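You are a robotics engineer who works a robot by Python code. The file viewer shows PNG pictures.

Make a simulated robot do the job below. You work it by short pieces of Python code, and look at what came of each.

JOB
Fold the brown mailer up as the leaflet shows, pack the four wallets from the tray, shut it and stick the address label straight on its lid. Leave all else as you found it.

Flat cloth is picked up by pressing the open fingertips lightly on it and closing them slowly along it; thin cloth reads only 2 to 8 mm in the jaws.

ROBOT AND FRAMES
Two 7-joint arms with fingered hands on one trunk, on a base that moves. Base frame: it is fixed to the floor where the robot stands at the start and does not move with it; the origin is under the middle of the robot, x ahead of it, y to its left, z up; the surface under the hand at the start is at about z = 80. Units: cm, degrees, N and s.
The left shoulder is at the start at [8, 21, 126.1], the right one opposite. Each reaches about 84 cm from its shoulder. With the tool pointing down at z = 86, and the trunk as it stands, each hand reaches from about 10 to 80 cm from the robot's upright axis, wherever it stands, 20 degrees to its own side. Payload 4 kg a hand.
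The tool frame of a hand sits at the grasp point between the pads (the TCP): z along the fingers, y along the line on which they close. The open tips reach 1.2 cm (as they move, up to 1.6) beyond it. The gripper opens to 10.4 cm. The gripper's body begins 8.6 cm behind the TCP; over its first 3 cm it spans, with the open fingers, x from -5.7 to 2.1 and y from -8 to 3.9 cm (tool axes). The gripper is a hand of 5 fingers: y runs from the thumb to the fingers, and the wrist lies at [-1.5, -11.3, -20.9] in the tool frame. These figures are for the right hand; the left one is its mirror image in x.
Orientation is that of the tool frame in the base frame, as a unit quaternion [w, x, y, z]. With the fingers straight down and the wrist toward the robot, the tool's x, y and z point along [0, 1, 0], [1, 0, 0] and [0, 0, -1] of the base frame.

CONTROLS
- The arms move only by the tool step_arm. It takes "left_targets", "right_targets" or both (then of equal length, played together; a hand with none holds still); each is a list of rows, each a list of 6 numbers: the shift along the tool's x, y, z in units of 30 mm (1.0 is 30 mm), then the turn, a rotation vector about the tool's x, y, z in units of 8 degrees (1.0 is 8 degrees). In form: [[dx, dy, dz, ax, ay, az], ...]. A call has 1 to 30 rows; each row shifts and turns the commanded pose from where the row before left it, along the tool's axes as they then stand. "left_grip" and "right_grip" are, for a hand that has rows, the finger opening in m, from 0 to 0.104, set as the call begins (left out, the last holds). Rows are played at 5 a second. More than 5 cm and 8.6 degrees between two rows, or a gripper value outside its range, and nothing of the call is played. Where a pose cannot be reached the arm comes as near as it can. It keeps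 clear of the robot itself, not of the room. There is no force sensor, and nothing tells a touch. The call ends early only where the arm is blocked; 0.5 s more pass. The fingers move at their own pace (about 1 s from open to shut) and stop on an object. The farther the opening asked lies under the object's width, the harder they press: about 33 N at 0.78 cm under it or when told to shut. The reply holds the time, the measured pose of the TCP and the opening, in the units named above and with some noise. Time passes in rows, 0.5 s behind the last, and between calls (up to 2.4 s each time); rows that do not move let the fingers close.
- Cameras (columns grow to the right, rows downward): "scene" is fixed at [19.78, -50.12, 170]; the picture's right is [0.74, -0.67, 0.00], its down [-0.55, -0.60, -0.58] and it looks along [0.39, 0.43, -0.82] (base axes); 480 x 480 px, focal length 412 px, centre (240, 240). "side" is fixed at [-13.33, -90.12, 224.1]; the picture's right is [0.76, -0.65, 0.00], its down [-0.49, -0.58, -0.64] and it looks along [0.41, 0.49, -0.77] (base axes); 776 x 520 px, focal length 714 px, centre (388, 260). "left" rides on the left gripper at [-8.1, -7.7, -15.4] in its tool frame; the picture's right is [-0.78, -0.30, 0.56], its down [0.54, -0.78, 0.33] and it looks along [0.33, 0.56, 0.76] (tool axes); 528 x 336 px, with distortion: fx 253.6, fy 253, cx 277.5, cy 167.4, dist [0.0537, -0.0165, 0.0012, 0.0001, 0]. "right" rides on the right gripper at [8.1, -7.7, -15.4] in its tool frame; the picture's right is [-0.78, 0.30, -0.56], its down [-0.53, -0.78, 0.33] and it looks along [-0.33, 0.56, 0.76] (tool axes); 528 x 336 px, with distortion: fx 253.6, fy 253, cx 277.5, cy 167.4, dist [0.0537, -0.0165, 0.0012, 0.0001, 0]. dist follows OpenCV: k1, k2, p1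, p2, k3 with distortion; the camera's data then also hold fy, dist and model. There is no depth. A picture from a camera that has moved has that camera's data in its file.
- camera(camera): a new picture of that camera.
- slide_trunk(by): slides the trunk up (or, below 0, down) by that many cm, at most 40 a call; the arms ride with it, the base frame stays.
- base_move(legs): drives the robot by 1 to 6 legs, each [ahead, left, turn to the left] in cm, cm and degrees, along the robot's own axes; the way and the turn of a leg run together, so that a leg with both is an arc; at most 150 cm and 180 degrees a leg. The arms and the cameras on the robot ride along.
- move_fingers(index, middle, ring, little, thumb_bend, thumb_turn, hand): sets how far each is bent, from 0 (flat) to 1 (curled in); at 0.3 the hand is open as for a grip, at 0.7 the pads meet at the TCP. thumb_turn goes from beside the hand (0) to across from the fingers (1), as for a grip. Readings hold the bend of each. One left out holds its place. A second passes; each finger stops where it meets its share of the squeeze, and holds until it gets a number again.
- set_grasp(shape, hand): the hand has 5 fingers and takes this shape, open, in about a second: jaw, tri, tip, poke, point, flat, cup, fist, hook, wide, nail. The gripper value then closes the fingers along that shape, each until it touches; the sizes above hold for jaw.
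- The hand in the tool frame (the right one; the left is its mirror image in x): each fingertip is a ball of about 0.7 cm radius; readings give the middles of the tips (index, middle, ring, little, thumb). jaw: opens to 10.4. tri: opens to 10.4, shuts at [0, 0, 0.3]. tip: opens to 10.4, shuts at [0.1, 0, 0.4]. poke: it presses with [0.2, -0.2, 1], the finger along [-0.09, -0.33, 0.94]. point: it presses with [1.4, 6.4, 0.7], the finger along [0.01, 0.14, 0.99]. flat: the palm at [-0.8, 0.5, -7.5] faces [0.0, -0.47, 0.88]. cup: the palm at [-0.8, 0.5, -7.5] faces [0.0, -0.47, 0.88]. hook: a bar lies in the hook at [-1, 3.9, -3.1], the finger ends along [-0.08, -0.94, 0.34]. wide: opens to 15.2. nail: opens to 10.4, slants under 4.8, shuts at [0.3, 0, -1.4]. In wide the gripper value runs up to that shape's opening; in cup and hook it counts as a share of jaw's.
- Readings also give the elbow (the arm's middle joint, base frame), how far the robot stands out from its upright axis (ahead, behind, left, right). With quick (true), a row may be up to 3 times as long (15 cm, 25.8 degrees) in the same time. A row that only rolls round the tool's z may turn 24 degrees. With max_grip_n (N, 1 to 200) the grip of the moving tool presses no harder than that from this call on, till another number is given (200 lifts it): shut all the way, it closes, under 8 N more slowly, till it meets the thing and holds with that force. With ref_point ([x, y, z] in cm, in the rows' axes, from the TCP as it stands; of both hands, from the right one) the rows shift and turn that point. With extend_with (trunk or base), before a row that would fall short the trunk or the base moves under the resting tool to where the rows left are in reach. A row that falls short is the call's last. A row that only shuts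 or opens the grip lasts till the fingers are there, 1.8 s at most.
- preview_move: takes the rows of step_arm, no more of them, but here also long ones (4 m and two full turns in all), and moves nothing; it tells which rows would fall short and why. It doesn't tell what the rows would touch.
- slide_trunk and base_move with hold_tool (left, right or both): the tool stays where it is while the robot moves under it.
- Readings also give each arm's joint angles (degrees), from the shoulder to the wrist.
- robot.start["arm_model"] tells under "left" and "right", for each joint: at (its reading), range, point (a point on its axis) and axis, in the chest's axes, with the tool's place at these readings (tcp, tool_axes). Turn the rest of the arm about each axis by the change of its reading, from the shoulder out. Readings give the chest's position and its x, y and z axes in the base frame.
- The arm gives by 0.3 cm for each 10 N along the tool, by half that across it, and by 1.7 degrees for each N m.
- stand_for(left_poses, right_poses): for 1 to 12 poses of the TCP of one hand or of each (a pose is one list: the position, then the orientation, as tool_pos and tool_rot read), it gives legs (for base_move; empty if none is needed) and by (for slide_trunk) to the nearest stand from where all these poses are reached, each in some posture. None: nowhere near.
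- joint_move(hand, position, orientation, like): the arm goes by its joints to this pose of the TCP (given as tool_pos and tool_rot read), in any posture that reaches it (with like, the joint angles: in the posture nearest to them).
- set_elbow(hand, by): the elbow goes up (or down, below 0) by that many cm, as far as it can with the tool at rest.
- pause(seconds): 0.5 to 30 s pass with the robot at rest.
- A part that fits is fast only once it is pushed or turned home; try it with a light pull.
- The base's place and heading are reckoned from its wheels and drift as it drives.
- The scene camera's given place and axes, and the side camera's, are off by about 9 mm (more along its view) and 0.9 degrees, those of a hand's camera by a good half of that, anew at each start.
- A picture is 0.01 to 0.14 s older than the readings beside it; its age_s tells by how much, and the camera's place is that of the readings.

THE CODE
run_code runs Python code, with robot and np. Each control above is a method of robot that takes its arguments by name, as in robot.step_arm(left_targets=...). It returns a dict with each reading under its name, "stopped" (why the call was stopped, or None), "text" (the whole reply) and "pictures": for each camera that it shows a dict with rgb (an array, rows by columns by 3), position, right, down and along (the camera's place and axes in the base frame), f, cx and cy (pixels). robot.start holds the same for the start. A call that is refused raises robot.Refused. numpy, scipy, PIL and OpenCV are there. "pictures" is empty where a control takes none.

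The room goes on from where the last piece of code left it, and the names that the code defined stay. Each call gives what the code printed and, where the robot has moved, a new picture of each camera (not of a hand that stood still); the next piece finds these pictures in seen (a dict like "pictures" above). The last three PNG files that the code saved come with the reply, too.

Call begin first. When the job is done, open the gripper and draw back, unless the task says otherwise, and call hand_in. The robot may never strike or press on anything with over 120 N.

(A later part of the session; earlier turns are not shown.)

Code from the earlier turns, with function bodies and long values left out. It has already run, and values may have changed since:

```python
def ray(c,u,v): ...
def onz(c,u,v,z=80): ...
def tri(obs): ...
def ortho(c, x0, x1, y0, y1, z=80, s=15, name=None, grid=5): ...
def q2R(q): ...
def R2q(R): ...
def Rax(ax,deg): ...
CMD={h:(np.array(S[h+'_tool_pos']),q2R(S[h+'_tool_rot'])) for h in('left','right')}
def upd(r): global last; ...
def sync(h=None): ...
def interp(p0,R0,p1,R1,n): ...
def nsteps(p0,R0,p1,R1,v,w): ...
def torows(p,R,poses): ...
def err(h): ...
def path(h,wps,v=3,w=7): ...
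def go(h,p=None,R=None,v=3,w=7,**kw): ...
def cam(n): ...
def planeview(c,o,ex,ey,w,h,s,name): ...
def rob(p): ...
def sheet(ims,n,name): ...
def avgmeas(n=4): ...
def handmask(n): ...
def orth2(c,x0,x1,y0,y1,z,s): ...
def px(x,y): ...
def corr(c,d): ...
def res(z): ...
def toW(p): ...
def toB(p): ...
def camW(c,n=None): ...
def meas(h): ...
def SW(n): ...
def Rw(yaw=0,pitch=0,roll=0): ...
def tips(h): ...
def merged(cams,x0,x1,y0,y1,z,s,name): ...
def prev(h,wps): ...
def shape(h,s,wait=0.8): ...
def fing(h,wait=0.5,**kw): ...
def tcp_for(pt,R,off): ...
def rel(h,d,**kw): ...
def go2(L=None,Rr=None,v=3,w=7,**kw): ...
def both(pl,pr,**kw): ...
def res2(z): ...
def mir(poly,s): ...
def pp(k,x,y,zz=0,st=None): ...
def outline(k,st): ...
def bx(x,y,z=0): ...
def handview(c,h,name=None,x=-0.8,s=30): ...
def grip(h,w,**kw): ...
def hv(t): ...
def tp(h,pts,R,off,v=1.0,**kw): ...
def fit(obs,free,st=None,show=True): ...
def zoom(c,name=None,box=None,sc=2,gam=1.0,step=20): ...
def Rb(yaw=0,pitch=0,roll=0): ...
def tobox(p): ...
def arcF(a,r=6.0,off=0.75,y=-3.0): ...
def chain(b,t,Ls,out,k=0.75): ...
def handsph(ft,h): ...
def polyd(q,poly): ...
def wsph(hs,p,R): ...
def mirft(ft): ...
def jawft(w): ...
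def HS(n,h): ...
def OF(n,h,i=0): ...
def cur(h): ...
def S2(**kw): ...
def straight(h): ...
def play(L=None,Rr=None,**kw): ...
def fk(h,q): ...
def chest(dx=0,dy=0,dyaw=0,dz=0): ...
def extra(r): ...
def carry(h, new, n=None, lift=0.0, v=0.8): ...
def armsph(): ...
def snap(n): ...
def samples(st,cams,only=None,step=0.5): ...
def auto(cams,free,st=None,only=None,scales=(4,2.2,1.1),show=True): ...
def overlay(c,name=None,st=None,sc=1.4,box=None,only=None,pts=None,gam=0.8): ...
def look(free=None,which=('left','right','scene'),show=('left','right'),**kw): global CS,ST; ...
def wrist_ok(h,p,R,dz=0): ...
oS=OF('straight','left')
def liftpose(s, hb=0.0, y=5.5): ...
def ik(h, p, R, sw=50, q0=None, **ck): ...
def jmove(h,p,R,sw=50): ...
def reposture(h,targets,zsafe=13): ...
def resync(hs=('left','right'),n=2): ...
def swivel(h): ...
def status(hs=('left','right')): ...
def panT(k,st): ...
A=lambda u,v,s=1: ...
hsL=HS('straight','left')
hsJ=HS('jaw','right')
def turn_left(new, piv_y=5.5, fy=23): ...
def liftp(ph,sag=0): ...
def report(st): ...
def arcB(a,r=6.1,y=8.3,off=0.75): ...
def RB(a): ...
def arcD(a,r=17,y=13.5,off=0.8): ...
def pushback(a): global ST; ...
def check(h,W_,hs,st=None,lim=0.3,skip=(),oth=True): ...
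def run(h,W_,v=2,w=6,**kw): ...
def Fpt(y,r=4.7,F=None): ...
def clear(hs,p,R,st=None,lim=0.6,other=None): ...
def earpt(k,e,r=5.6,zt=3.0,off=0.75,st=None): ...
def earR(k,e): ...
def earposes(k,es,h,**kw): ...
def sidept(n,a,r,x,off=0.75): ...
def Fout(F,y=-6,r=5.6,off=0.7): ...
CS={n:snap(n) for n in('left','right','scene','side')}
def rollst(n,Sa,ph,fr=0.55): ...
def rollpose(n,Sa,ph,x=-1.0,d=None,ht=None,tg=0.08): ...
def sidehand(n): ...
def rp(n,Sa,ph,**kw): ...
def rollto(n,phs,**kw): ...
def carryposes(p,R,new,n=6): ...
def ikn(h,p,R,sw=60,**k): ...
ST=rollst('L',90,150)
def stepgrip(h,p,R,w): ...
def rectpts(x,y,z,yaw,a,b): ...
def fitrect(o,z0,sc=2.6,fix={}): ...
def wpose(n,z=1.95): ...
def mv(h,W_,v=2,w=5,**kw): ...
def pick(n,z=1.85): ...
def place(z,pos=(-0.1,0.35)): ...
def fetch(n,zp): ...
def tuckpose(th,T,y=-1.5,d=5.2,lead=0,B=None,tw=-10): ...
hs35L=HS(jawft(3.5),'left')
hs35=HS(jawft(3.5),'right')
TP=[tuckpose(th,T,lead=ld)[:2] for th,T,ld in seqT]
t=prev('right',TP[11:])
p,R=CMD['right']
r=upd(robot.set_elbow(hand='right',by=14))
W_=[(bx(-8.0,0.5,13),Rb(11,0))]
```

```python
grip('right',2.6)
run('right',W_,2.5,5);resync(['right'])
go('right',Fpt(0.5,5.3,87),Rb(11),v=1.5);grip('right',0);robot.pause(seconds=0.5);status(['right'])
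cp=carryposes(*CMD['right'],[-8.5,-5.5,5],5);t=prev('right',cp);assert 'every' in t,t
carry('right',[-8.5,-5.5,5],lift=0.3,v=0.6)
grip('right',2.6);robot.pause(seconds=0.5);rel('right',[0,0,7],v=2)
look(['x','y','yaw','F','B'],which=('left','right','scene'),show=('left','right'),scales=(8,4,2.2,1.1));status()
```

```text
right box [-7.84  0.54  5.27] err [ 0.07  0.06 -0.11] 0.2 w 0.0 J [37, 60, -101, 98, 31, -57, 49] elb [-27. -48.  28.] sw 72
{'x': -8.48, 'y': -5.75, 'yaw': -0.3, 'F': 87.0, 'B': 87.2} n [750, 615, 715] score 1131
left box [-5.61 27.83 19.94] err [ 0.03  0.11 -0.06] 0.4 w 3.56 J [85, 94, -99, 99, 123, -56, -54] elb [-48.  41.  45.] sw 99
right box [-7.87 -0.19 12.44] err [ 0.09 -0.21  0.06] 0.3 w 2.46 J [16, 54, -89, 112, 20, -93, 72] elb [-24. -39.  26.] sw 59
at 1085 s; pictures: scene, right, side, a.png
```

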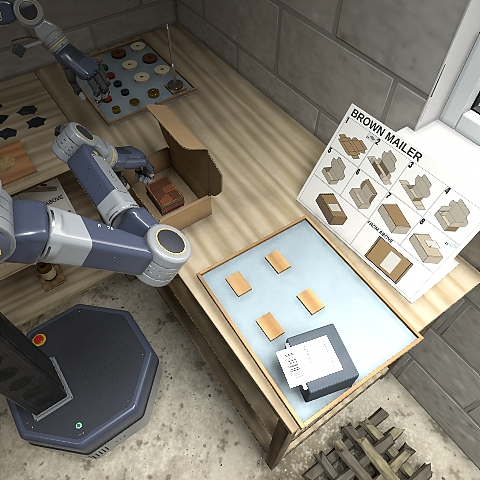

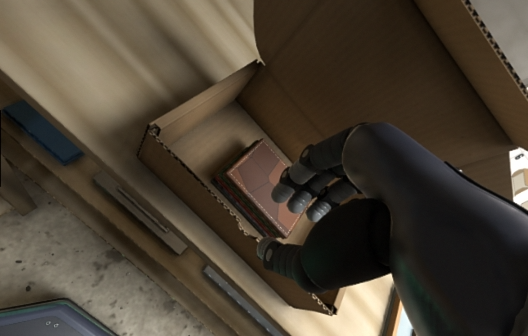

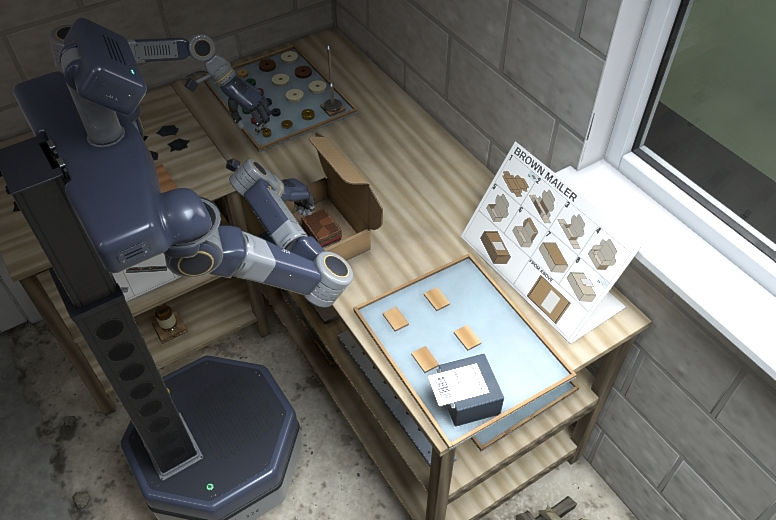

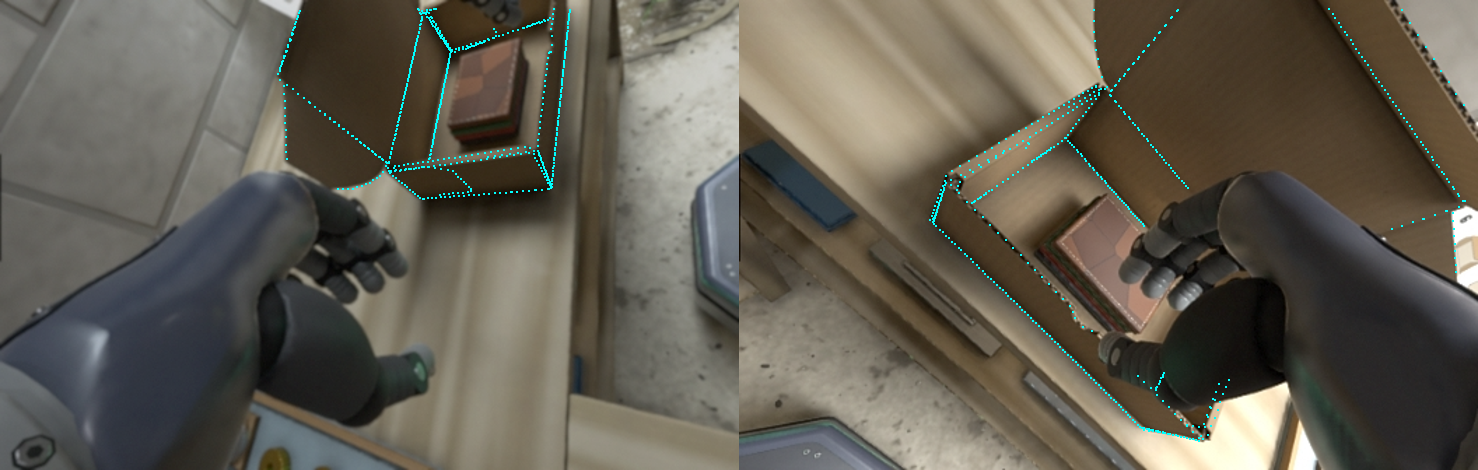

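```python
ST['lid']=-0.5
def flapst(n,d,th=None): return S2(**{'d'+n:d,'lid':np.interp(d,[0,15,30,45,60,75,90,110,130],[0,7,10,9,4,0,0,-2,-5]) if th is None else th})
def flappose(n,d,h,s=7.2,u=None,off=0.75,th=None):
    sy=1 if n=='L' else -1;u=u or np.interp(d,[0,60,130],[5.2,5.1,4.9])
    R=Rb(sy*np.interp(d,[0,60,135],[-104,-92,-75]),0)
    return tcp_for(pp('d'+n,15+s,sy*(10.7+u),-off,flapst(n,d,th)),R,OF('straight',h)),R
hs9=HS(jawft(9),'right');pH=bx(-0.1,-0.8,0.45);RH=Rb(5)
print(clear(hs9,pH+[0,0,1],RH,ST,1.0))
for d in(-15,0,30,60,90,110,130):
    p,R=flappose('L',d,'left');print(d,np.round(tobox(p+R@oS),1),clear(hsL,p,R,flapst('L',max(d,0)),0.8,other=(hs9,pH+[0,0,1],RH)),ikn('left',p,R,70))
P0=flappose('L',-18,'left')
W_=[(tcp_for(bx(2,24,17),Rb(-85),oS),Rb(-85)),(tcp_for(bx(11,21,15.5),P0[1],oS),P0[1]),P0]
print(check('left',W_,hsL),prev('left',W_+[flappose('L',d,'left') for d in(0,30,60,90,130)]))
```

```text
['bot:mid3 0.2', 'B:mid2 0.8', 'table:mid3 0.4']
-15 [10.4 15.5 14.5] [] ([17, 79, -24, 4, 55, -99, -121], 1.25, [-21.0, 21.0, 36.0])
0 [ 9.1 15.9 14.6] ['dL:ind3 0.0'] ([19, 79, -41, 4, 72, -100, -121], 0.52, [-21.0, 22.0, 36.0])
30 [ 5.2 15.5 14.3] ['dL:ind3 0.0'] ([39, 73, -75, 39, 104, -93, -101], 0.0, [-28.0, 31.0, 34.0])
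60 [ 3.8 13.9 14.5] ['dL:ind3 0.0'] ([47, 71, -77, 54, 104, -88, -89], 0.0, [-31.0, 33.0, 33.0])
90 [ 3.4 11.4 14.9] ['dL:ind3 0.0'] ([52, 69, -80, 66, 103, -81, -77], 0.0, [-33.0, 34.0, 32.0])
110 [ 3.7  9.7 15. ] ['dL:ind3 0.0'] ([54, 68, -81, 72, 101, -77, -70], 0.0, [-34.0, 35.0, 32.0])
130 [ 4.8  8.1 15.1] ['dL:ind3 0.0'] ([54, 68, -82, 75, 99, -73, -63], 0.0, [-34.0, 35.0, 32.0])
left hand would fall short: row 2, 3 (row 2: joint 4 at its end (1 is at the shoulder); short by 4.3 cm and 6.0 degrees; no clear posture reaches the last pose from here; it does with the base 10.0 cm ahead and 0.0 to the left; it does with the tool turned by [11.0, -28.0, 0.0] degrees about the base axes; with extend_with the robot looks for a place from which the rows are in reach)
100 left hand would fall short: row 2, 3, 4 (row 2: joint 4 at its end (1 is at the shoulder); short by 4.3 cm and 6.0 degrees; another posture of the arm reaches the last pose; with extend_with the robot looks for a place from which the rows are in reach)
at 1085 s; pictures: scene, side
```

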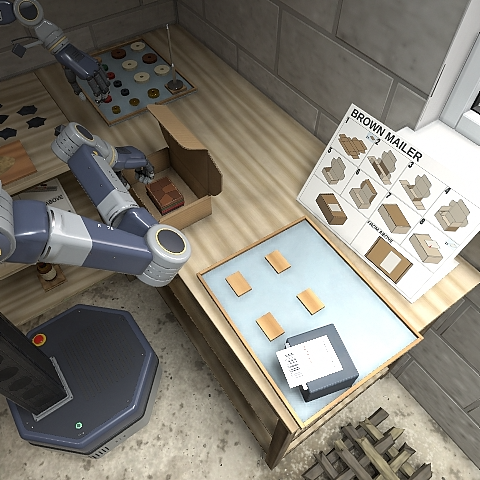

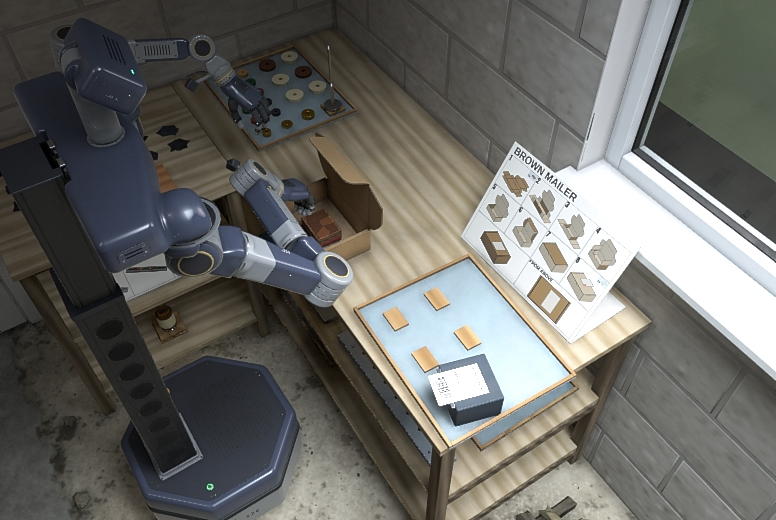

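```python
def flappose(n,d,h,s=7.2,u=None,off=0.75,th=None):
    sy=1 if n=='L' else -1;u=u or np.interp(d,[0,60,130],[5.2,5.1,4.9])
    R=Rb(sy*np.interp(d,[0,60,135],[-94,-88,-75]),0)
    return tcp_for(pp('d'+n,15+s,sy*(10.7+u),-off,flapst(n,d,th)),R,OF('straight',h)),R
for d in(-15,0,15,30,60,130):
    p,R=flappose('L',d,'left');print(d,np.round(tobox(p+R@oS),1),clear(hsL,p,R,flapst('L',max(d,0)),0.8,other=(hs9,pH+[0,0,1],RH)),ikn('left',p,R,70))
P0=flappose('L',-16,'left')
W_=[(tcp_for(bx(2,22,17),Rb(-80),oS),Rb(-80)),(tcp_for(bx(10.5,19.5,15),P0[1],oS),P0[1]),P0]
print(check('left',W_,hsL),prev('left',W_+[flappose('L',d,'left') for d in(0,30,60,90,130)]))
```

```text
-15 [10.4 15.5 14.5] [] ([27, 77, -71, 17, 104, -94, -108], 0.0, [-23.0, 26.0, 36.0])
0 [ 9.1 15.9 14.6] ['dL:ind3 0.0'] ([32, 76, -72, 25, 104, -93, -104], 0.0, [-25.0, 28.0, 35.0])
15 [ 6.9 15.9 14.6] ['dL:ind3 0.0'] ([40, 73, -74, 39, 104, -91, -97], 0.0, [-28.0, 31.0, 34.0])
30 [ 5.2 15.5 14.3] ['dL:ind3 0.0'] ([45, 71, -76, 48, 104, -89, -92], 0.0, [-30.0, 33.0, 33.0])
60 [ 3.8 13.9 14.5] ['dL:ind3 0.0'] ([50, 70, -78, 59, 104, -85, -85], 0.0, [-32.0, 34.0, 33.0])
130 [ 4.8  8.1 15.1] ['dL:ind3 0.0'] ([54, 68, -82, 76, 99, -73, -62], 0.0, [-34.0, 35.0, 32.0])
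left hand would fall short: row 2 (row 2: joint 4 at its end (1 is at the shoulder); short by 0.5 cm and 1.0 degrees; another posture of the arm reaches the last pose; with extend_with the robot looks for a place from which the rows are in reach)
100 left hand would fall short: row 2 (row 2: joint 4 at its end (1 is at the shoulder); short by 0.5 cm and 1.0 degrees; another posture of the arm reaches the last pose; with extend_with the robot looks for a place from which the rows are in reach)
at 1085 s; pictures: scene, side
```

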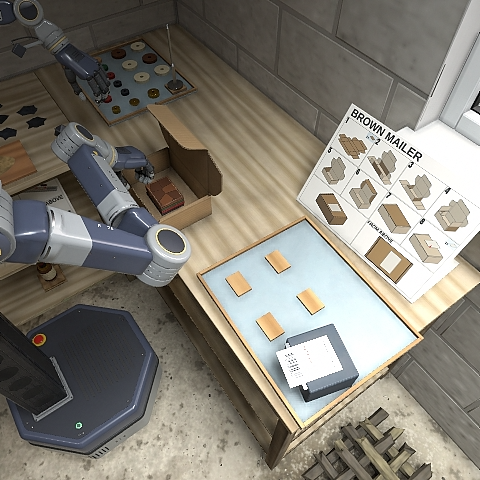

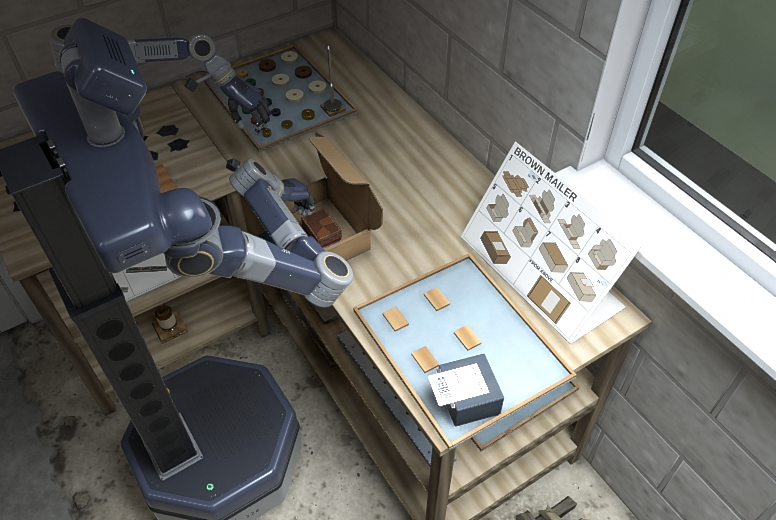

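```python
def flappose(n,d,h,s=7.2,u=None,off=0.75,th=None):
    sy=1 if n=='L' else -1;u=u or np.interp(d,[0,60,130],[5.2,5.1,4.9])
    R=Rb(sy*np.interp(d,[-15,0,60,135],[-89,-93,-88,-75]),0)
    return tcp_for(pp('d'+n,15+s,sy*(10.7+u),-off,flapst(n,d,th)),R,OF('straight',h)),R
grip('right',9.0);robot.pause(seconds=0.5)
W_=[(pH+[-0.3,0,12],RH),(pH+[0,0,6],RH)];assert check('right',W_,hs9)==0
run('right',W_,2,5);resync(['right']);go('right',pH+[0,0,5.5],RH);c=snap('right');im1=overlay(c,sc=1.3,pts=[bx(x,y,3.9) for x in(-3.6,3.4) for y in(-4.93,4.93)])
straight('left')
P0=flappose('L',-16,'left')
W_=[(tcp_for(bx(2,22,17),Rb(-75),oS),Rb(-75)),(tcp_for(bx(10.3,19.3,15),Rb(-82),oS),Rb(-82)),P0]
print(check('left',W_,hsL),prev('left',W_+[flappose('L',d,'left') for d in(0,30,60,90,130)]));print(np.round(tobox(tips('right')),1))
sheet([im1],1,'a.png')
```

```text
0 every row is in reach
[[ 5.1  0.2  5.6]
 [ 5.3 -1.6  5.6]
 [ 5.4 -3.4  6.1]
 [ 5.2 -4.7  7.6]
 [-5.4 -1.4  5.8]]
at 1094 s; pictures: scene, right, left, side, a.png
```

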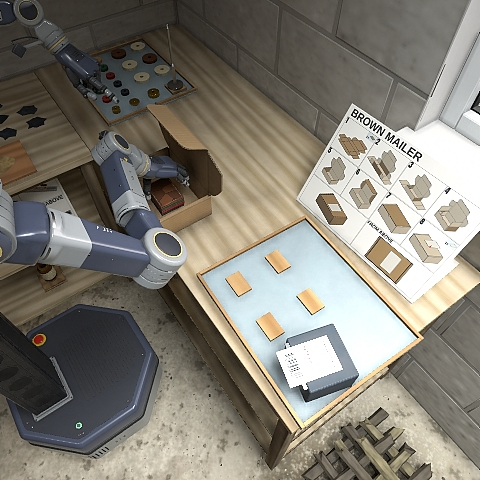

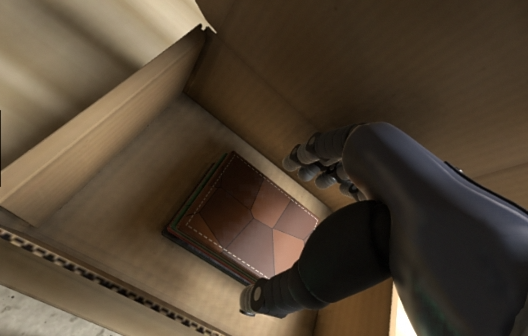

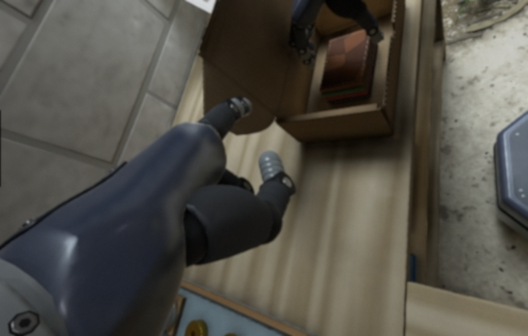

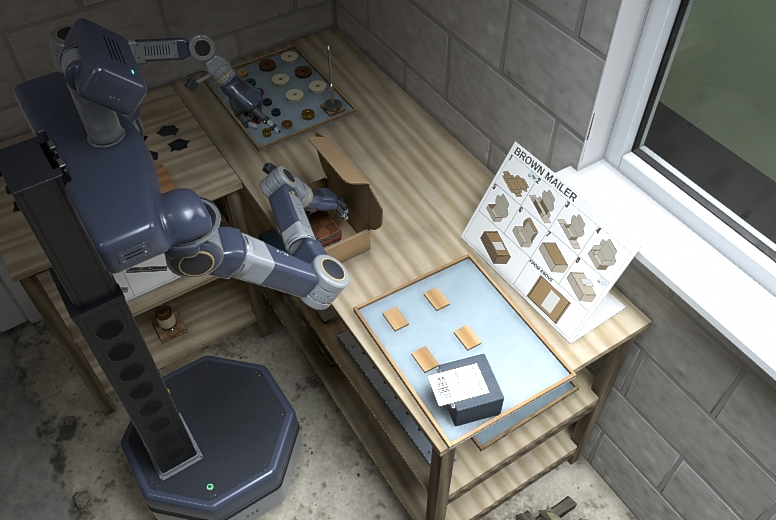

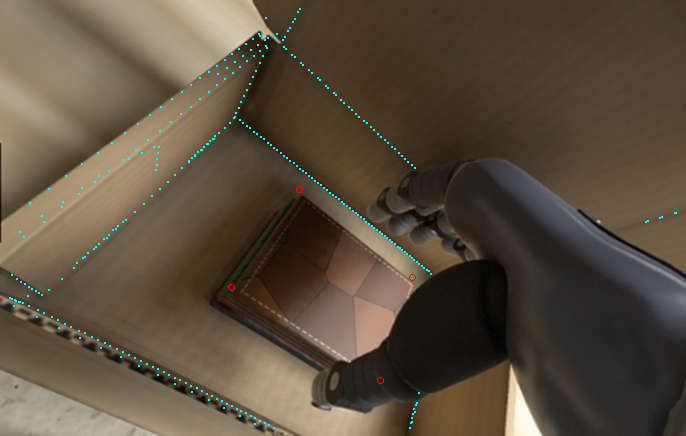

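```python
go('right',pH+[0,0,1.5],RH,v=1.2);go('right',pH+[0,0,0.1],RH,v=0.5);status(['right'])
run('left',W_[:1],2.5,5);resync(['left']);run('left',W_[1:],1.5,4);status(['left']);print(np.round(tobox(tips('left')[0]),2))
run('left',[flappose('L',d,'left') for d in range(-10,41,5)],0.6,4);status()
ST=flapst('L',38);look(['lid','dL'],which=('left','right','scene'),scales=(6,4,2.2,1.1),show=());im1=overlay(CS['left'],sc=1.3)
run('left',[flappose('L',d,'left') for d in range(45,76,5)],0.6,4);status()
ST=flapst('L',72);look(['lid','dL'],which=('left','right','scene'),scales=(6,4,2.2,1.1),show=())
sheet([im1,overlay(CS['left'],sc=1.3)],2,'a.png')
```

```text
right box [ 0.05 -1.    1.38] err [ 0.15 -0.2   0.83] 0.9 w 8.83 J [16, 47, -93, 87, 10, -75, 77] elb [-26. -39.  23.] sw 59
left box [11.42 25.39 12.27] err [-0.12  0.21  0.25] 0.3 w 5.06 J [34, 80, -92, 29, 124, -85, -101] elb [-26.  30.  38.] sw 89
[10.31 15.7  14.77]
left box [ 5.97 25.17 11.77] err [ 0.34  0.37 -0.  ] 0.5 w 5.22 J [48, 80, -97, 52, 123, -78, -94] elb [-30.  35.  39.] sw 91
right box [ 0.16 -0.76  1.37] err [0.26 0.04 0.82] 0.8 w 8.98 J [15, 47, -93, 86, 10, -74, 78] elb [-26. -39.  23.] sw 59
{'lid': 16.2, 'dL': 26.9} n [558, 252, 538] score 666
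left box [ 4.46 22.34 12.61] err [ 0.36 -0.13  0.26] 1.0 w 4.77 J [53, 80, -96, 63, 122, -72, -84] elb [-32.  36.  39.] sw 90
right box [ 0.12 -0.77  1.37] err [0.22 0.02 0.82] 0.8 w 9.0 J [15, 47, -93, 86, 10, -74, 78] elb [-26. -39.  23.] sw 59
{'lid': 10.0, 'dL': 75.7} n [532, 257, 601] score 546
at 1109 s; pictures: scene, right, left, side, a.png
```

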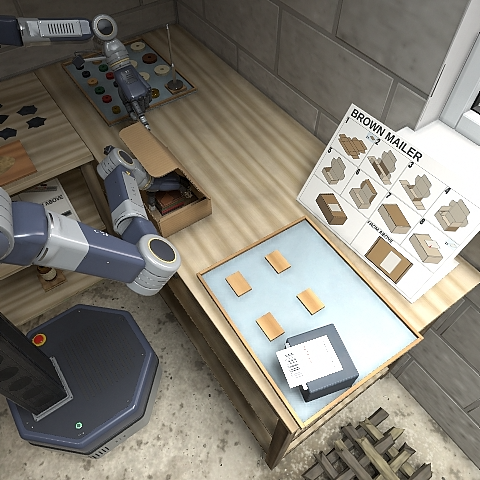

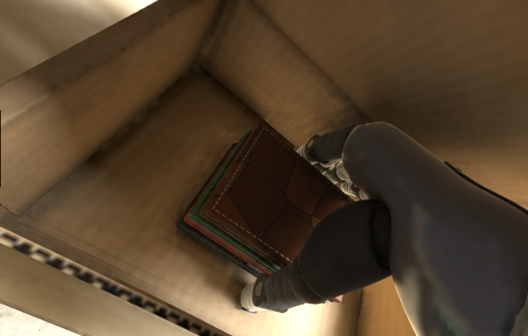

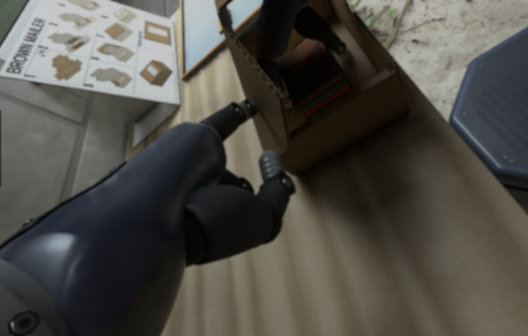

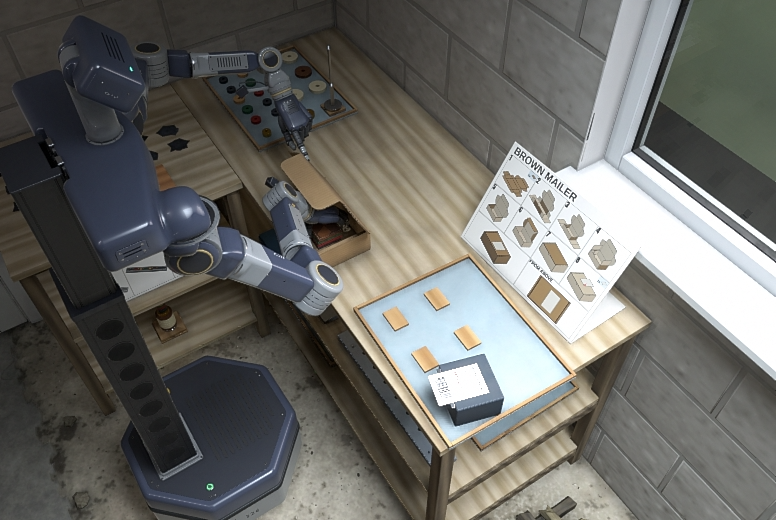

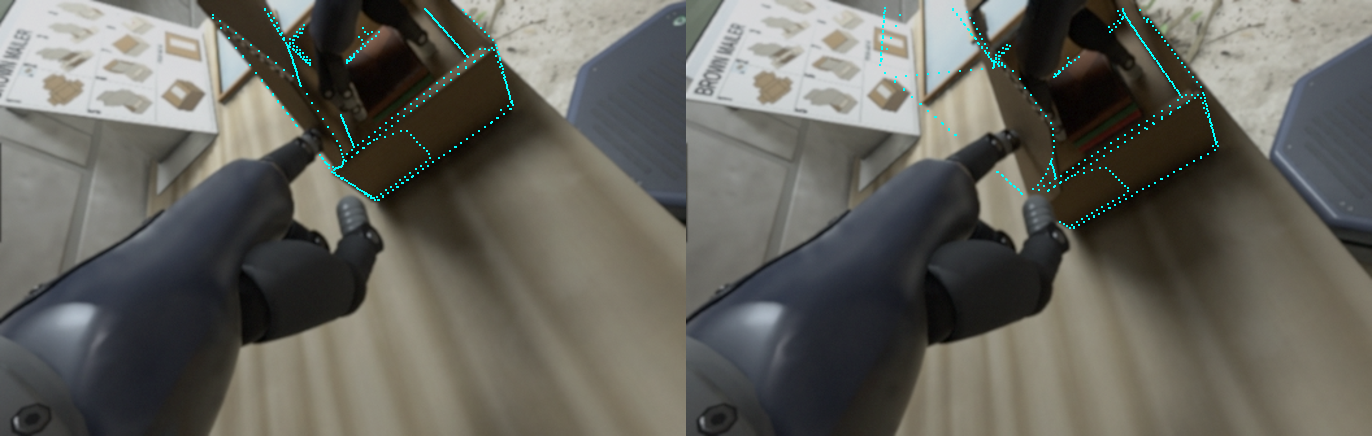

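```python
CS['side']=snap('side')
cams=[CS[n] for n in('left','scene','side')]
r=[auto(cams,['lid','dL','T','B'],S2(lid=a,dL=b,B=89),scales=(3,2.2,1.1)) for a,b in((20,40),(28,40),(35,35),(28,55))]
print(np.round(tobox(tips('left')[0]),2))
sheet([zoom(CS['left'],box=(180,0,400,190),sc=4,gam=0.55),overlay(CS['left'],st=r[1],box=(180,0,400,190),sc=4,gam=0.55),overlay(CS['scene'],st=r[1],box=(90,90,270,250),sc=4.5),overlay(CS['side'],st=r[1],box=(240,130,400,280),sc=5)],2,'a.png')
```

```text
{'lid': 25.7, 'dL': 22.1, 'T': 67.8, 'B': 91.1} n [476, 553, 530] score 676
{'lid': 28.8, 'dL': 45.5, 'T': 64.6, 'B': 89.0} n [428, 542, 521] score 634
{'lid': 31.9, 'dL': 23.6, 'T': 61.9, 'B': 86.9} n [478, 561, 538] score 671
{'lid': 28.8, 'dL': 59.1, 'T': 64.6, 'B': 89.0} n [423, 542, 515] score 629
[ 3.84 13.03 14.84]
at 1109 s; pictures: a.png
```

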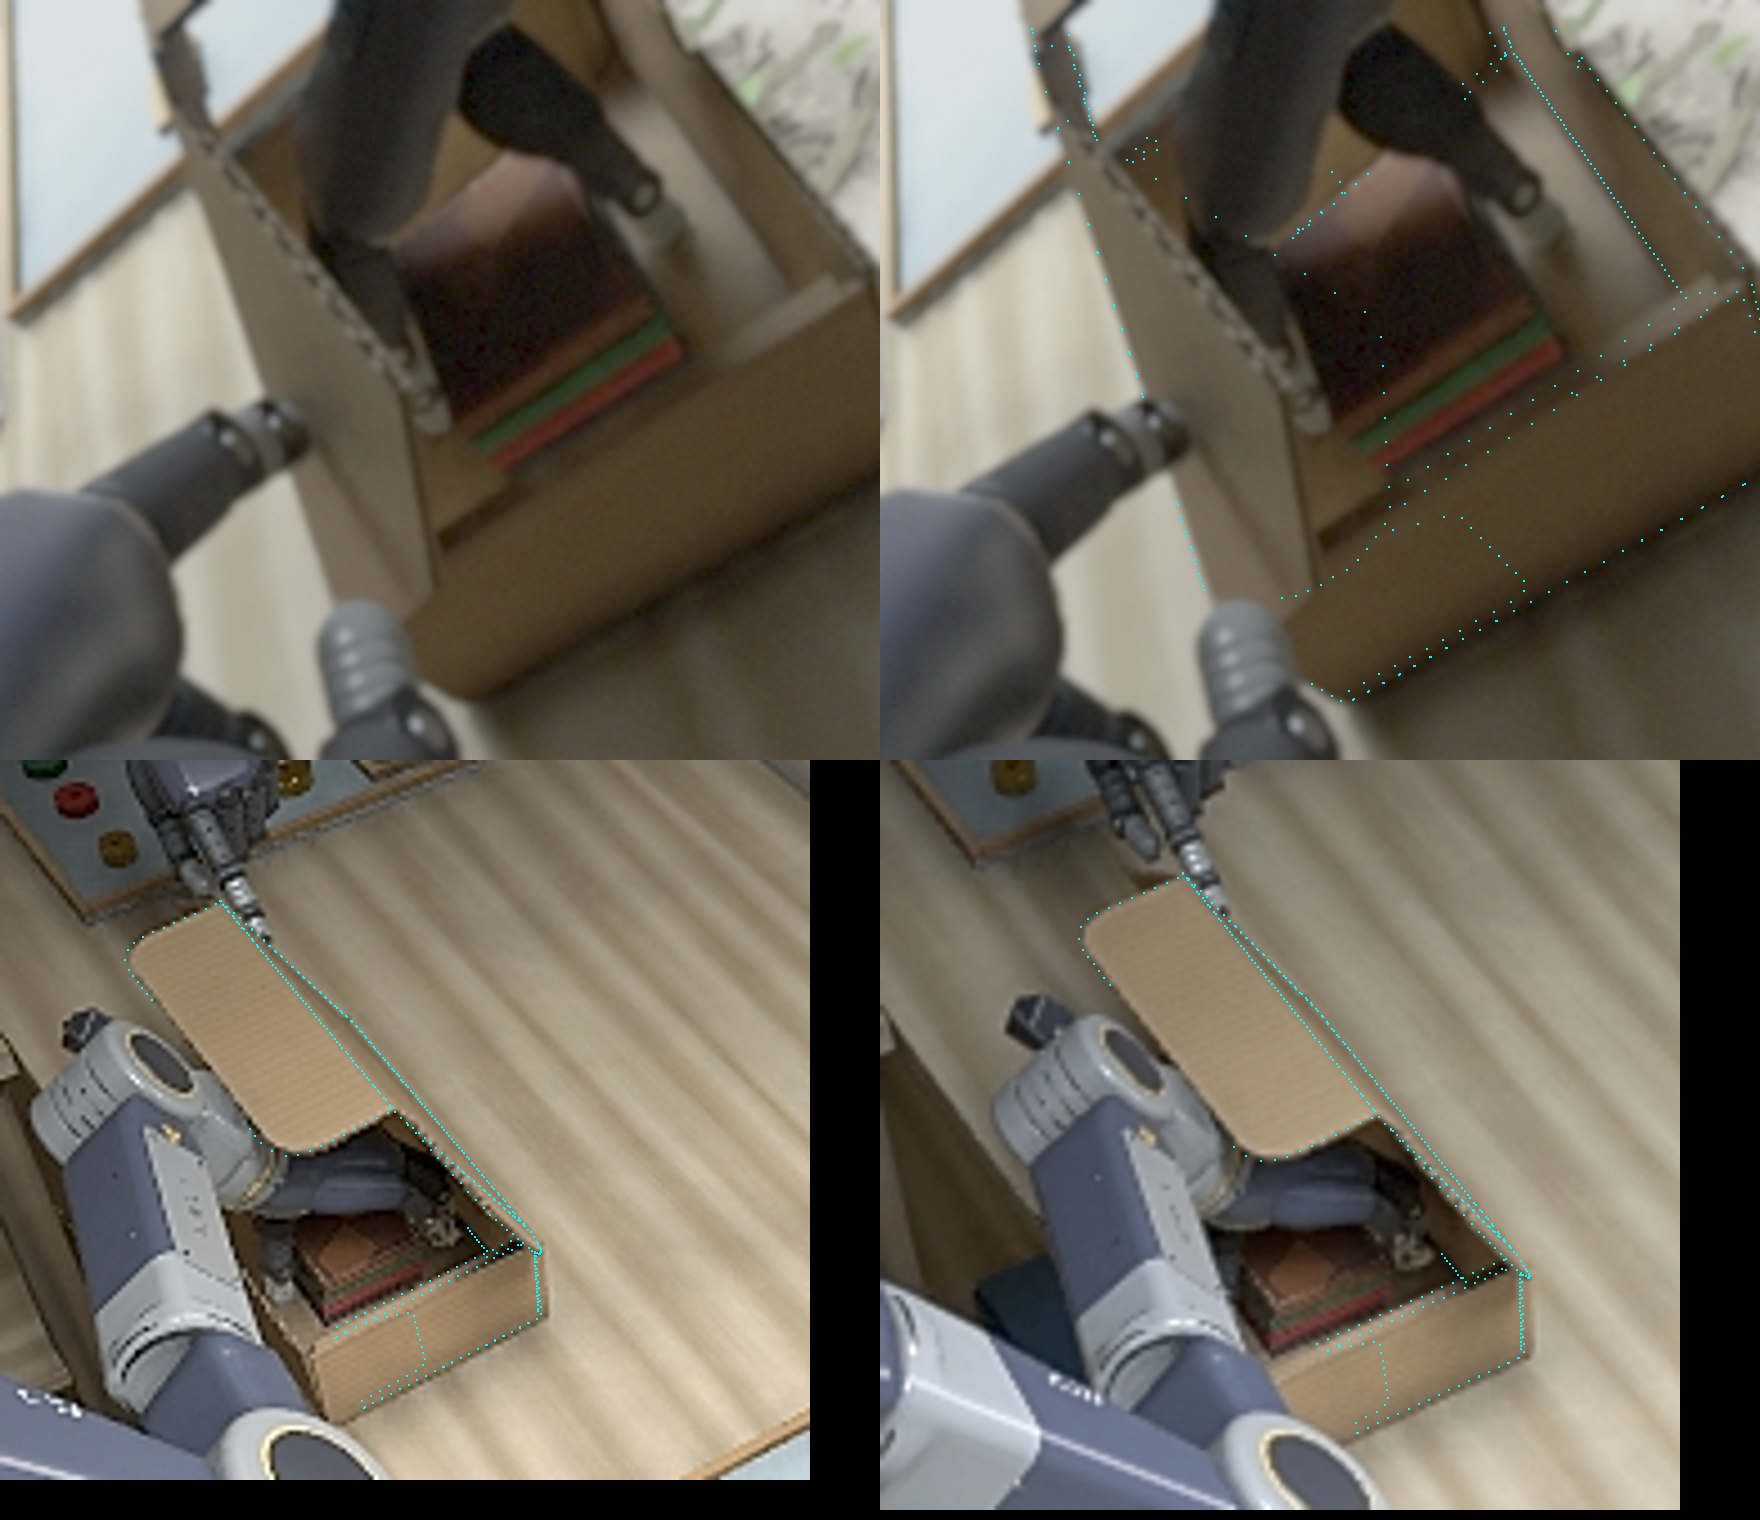

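```python
run('left',[flappose('L',d,'left') for d in range(70,-17,-6)],0.8,4)
rel('right',[0,0,1.5],v=0.8);resync(['right']);go('right',pH+[0,0,6.5],RH,v=1.5)
ST=flapst('L',0);ST['lid']=4;look(['x','y','yaw','B','lid','dL','T'],which=('left','right','scene','side'),scales=(6,4,2.2,1.1),show=('left','scene'))
def proppose(h,xt=-0.5,y=-0.8,zt=4.55,th=0,w=10.4):
    # thumb on the wallet stack, fingertips at the lid's inner face
    ft=np.array(jawft(w));best=None
    for pit in np.arange(25,70,0.5):
        R=Rb(0,pit);p=bx(xt,y,zt)-R@(ft[4]*([1,1,1] if h=='right' else [-1,1,1]))
        f=p+R@(ft[1]*([1,1,1] if h=='right' else [-1,1,1]));Rk,t=panT('lid',S2(lid=th));q=(f-t)@Rk
        if best is None or abs(q[2]-0.78)<best[0]:best=(abs(q[2]-0.78),p,R,pit,q[0]-15)
    return best[1:]
p,R,pit,s=proppose('right',th=1);print(np.round(tobox(p),1),pit,s,clear(hsJ,p,R,S2(lid=1),1.0),ikn('right',p,R,60))
for d in(0,60,130):
    a=flappose('L',d,'left',th=0);print([c for c in clear(hsL,*a,flapst('L',d,0),0.5,other=(hsJ,p,R))],clear(hsJ,p,R,flapst('L',d,1),0.5))
```

```text
{'x': -8.18, 'y': -5.69, 'yaw': 0.5, 'B': 91.4, 'lid': 6.3, 'dL': 3.5, 'T': 62.8} n [450, 383, 475, 458] score 783
[ 2.7 -0.8  9.5] 54.5 6.685928999950974 ['lid:mid3 0.0'] ([13, 39, -110, 82, -53, -89, 109], 0.0, [-28.0, -37.0, 21.0])
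['dL:ind3 0.0'] ['lid:mid3 0.0']
['dL:ind3 0.0'] ['lid:mid3 0.0']
['dL:ind3 0.0'] ['lid:mid3 0.0']
at 1115 s; pictures: scene, right, left, side, a.png
```

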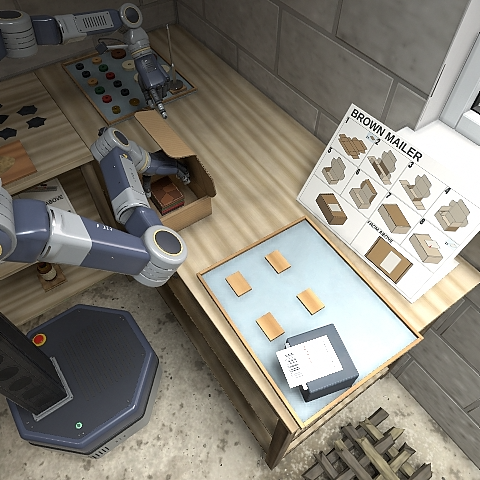

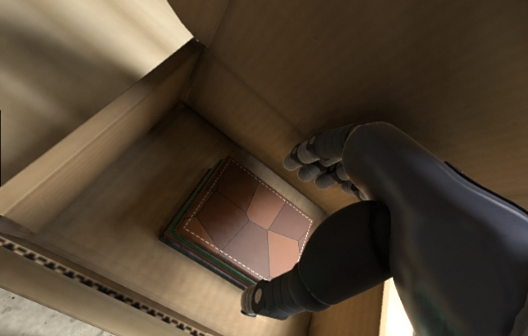

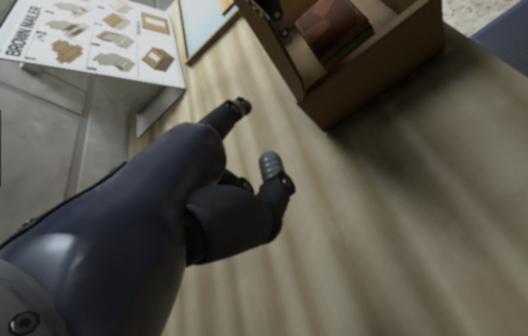

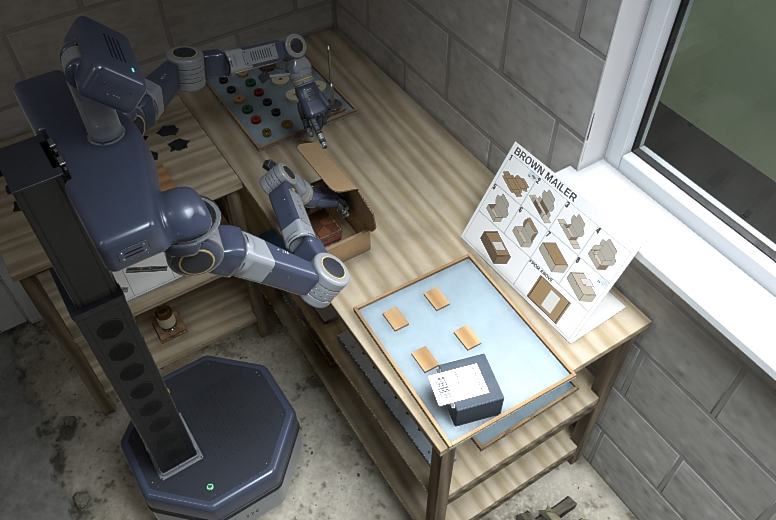

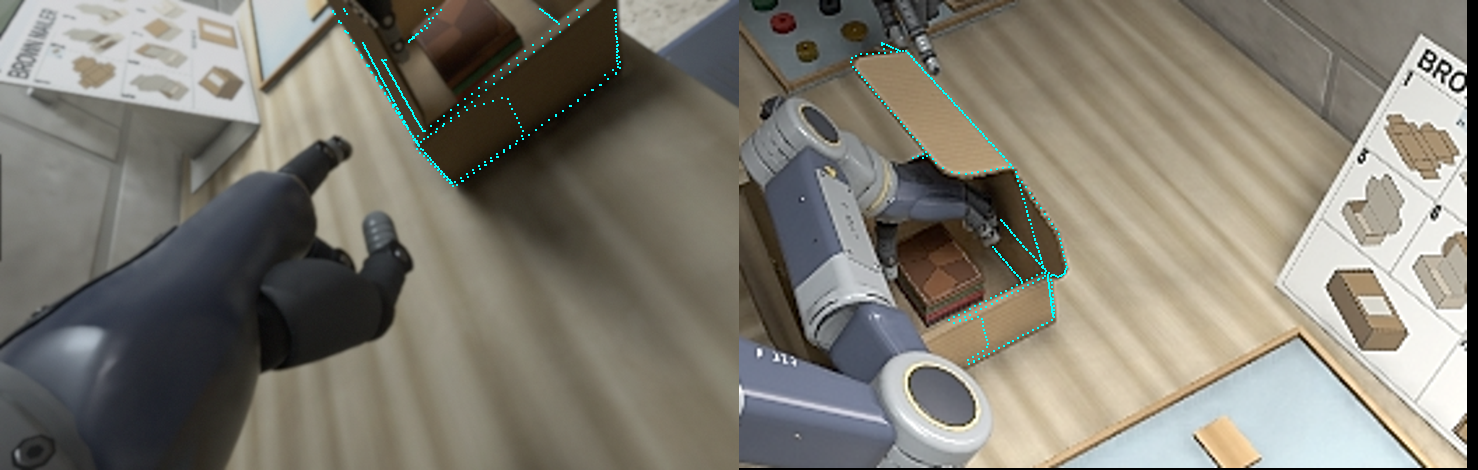

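```python
def proppose(h,xt=-0.8,y=-1.5,zt=4.55,th=0,w=10.4,yaw=0):
    ft=np.array(jawft(w))*([1,1,1] if h=='right' else [-1,1,1]);best=None
    for pit in np.arange(25,70,0.5):
        R=Rb(yaw,pit);p=bx(xt,y,zt)-R@ft[4]
        Rk,t=panT('lid',S2(lid=th,B=88));q=(p+ft[:3]@R.T-t)@Rk;m=q[:,2].min()
        if best is None or abs(m-0.78)<best[0]:best=(abs(m-0.78),p,R,pit,q[q[:,2].argmin(),0]-15)
    return best[1:]
for yw in(0,15,25):
    p,R,pit,s=proppose('right',th=0,yaw=yw,y=-1.5-yw*0.08)
    W_=[(bx(-1.5,-0.8,10),Rb(yw,15)),(p+Rax('z',ST['yaw'])@[-2.2,0,2.2],R),(p+[0,0,0.8],R),(p,R)]
    print(yw,np.round(tobox(p),1),pit,round(s,1),ikn('right',p,R,60),check('right',W_[:2],hsJ),prev('right',W_)[:200])
```

```text
0 [ 3.  -1.5  9.1] 47.0 5.6 ([16, 41, -110, 87, -45, -86, 105], 0.0, [-28.0, -38.0, 21.0]) 0 every row is in reach
15 [ 2.8 -1.7  9.1] 48.0 6.1 ([35, 41, -119, 92, -56, -64, 106], 0.0, [-31.0, -44.0, 22.0]) 0 every row is in reach
25 [ 2.6 -1.9  9.1] 48.0 6.1 ([47, 41, -121, 94, -63, -47, 108], 0.0, [-34.0, -47.0, 22.0]) 0 every row is in reach
at 1115 s; pictures: scene, side
```

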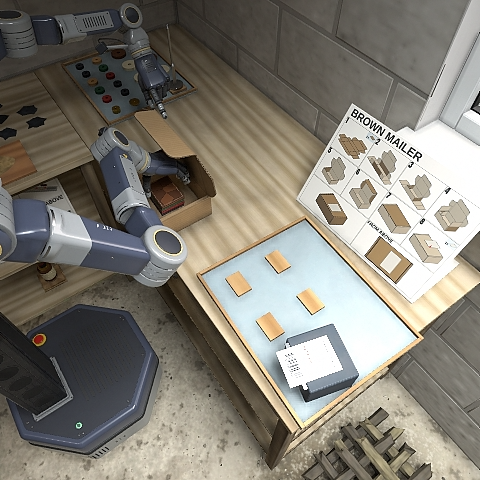

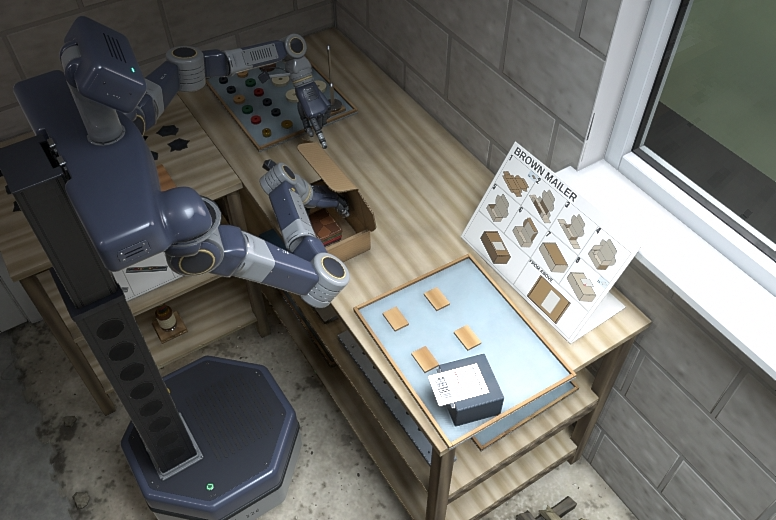

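```python
yw=15;p,R,pit,s=proppose('right',th=0,yaw=yw,y=-1.5,xt=-0.3);PROP=(p,R);print(pit,s)
W_=[(bx(-1.5,-0.8,10),Rb(yw,15)),(p+Rax('z',ST['yaw'])@[-2.2,0,2.2],R)]
assert check('right',W_,hsJ)==0
run('right',W_[:1],1.5,4);grip('right',10.4);run('right',W_[1:],1.5,4);robot.pause(seconds=0.5);resync(['right'])
mv('right',[(p+[0,0,1.0],R)],0.8);print(np.round(tobox(tips('right')),2).tolist())
for dz in(0.2,-0.3,-0.8):
    go('right',p+[0,0,dz],R,v=0.4);print(dz,err('right'),np.round(tobox(tips('right'))[[0,1,4]],2).tolist())
ST.update(lid=0,B=88);look(['x','y','yaw','B','lid','dL','T'],which=('left','right','scene','side'),scales=(6,4,2.2,1.1),show=('right','scene'));status()
```

```text
51.5 6.532456838458309
[[6.56, 0.9, 14.89], [7.15, -0.62, 14.88], [7.36, -2.32, 15.32], [6.03, -4.14, 16.22], [-0.45, -1.53, 5.76]]
0.2 (array([-0.2 , -0.09,  0.23]), 0.3) [[6.4, 0.81, 14.1], [6.99, -0.71, 14.08], [-0.47, -1.58, 5.19]]
-0.3 (array([-0.29, -0.09,  0.59]), 0.4) [[6.32, 0.81, 13.96], [6.9, -0.71, 13.94], [-0.46, -1.41, 5.22]]
-0.8 (array([-0.25, -0.15,  0.87]), 0.6) [[6.37, 0.76, 13.72], [6.96, -0.76, 13.7], [-0.37, -1.52, 5.22]]
{'x': -7.36, 'y': -6.05, 'yaw': 3.5, 'B': 92.2, 'lid': -1.1, 'dL': 13.1, 'T': 69.5} n [470, 458, 814, 833] score 1063
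left box [11.9  24.87 12.21] err [-0.07  0.05  0.18] 0.1 w 5.09 J [34, 80, -92, 28, 124, -86, -101] elb [-25.  30.  38.] sw 90
right box [ 1.93 -0.48  9.42] err [-0.25 -0.15  0.87] 0.6 w 9.71 J [29, 43, -120, 90, -56, -70, 111] elb [-29. -43.  22.] sw 65
at 1131 s; pictures: scene, right, side, a.png
```

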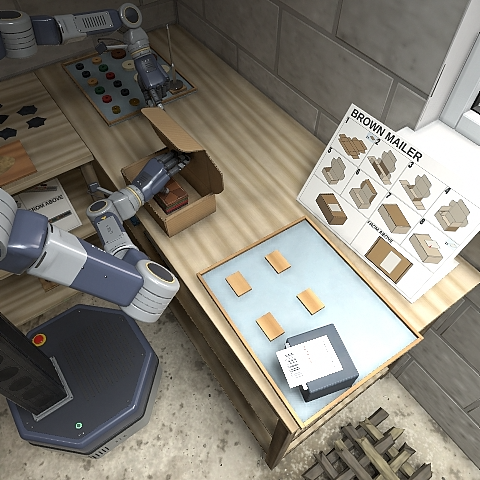

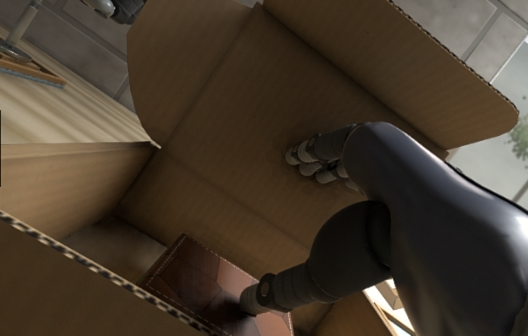

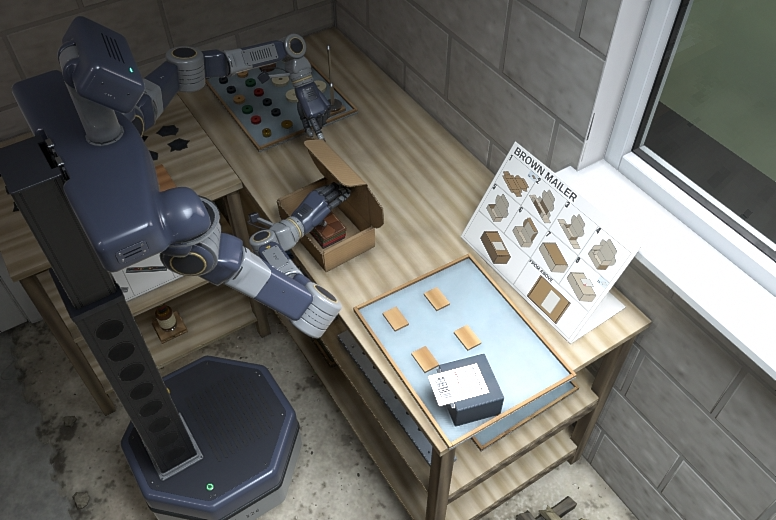

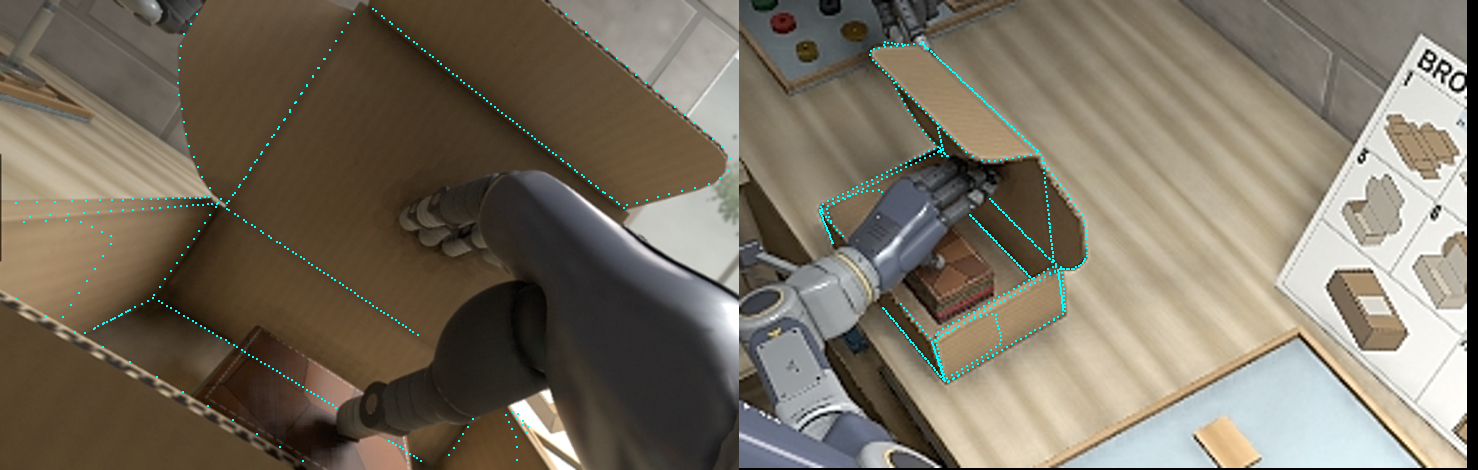

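```python
ST['dL']=5;ST=auto([CS[n] for n in('left','right')],['x','y','yaw','B','lid','dL'],scales=(3,2.2,1.1));print(np.round(tobox(tips('left')[0]),2),np.round(tobox(tips('right')[1]),2))
TH=ST['lid']+1.5
W_=[flappose('L',d,'left',th=TH) for d in range(-5,61,5)]
mv('left',W_,0.6,4);status()
ST=flapst('L',56,TH);look(['x','y','yaw','lid','dL'],which=('left','right','scene'),scales=(6,4,2.2,1.1))
```

```text
{'x': -7.39, 'y': -6.04, 'yaw': 3.5, 'B': 92.2, 'lid': -1.1, 'dL': 6.7} n [580, 461] score 626
[10.27 15.38 14.75] [ 6.15 -0.72 13.7 ]
left box [ 4.07 23.81 12.08] err [0.19 0.21 0.14] 0.4 w 5.97 J [54, 80, -98, 64, 121, -72, -84] elb [-33.  36.  39.] sw 91
right box [ 2.07 -0.48  9.45] err [-0.14 -0.12  0.9 ] 0.5 w 9.78 J [29, 43, -120, 90, -56, -70, 111] elb [-29. -43.  23.] sw 65
{'x': -7.27, 'y': -6.18, 'yaw': 3.8, 'lid': -1.4, 'dL': 62.0} n [679, 460, 817] score 990
at 1138 s; pictures: scene, left, side, a.png
```

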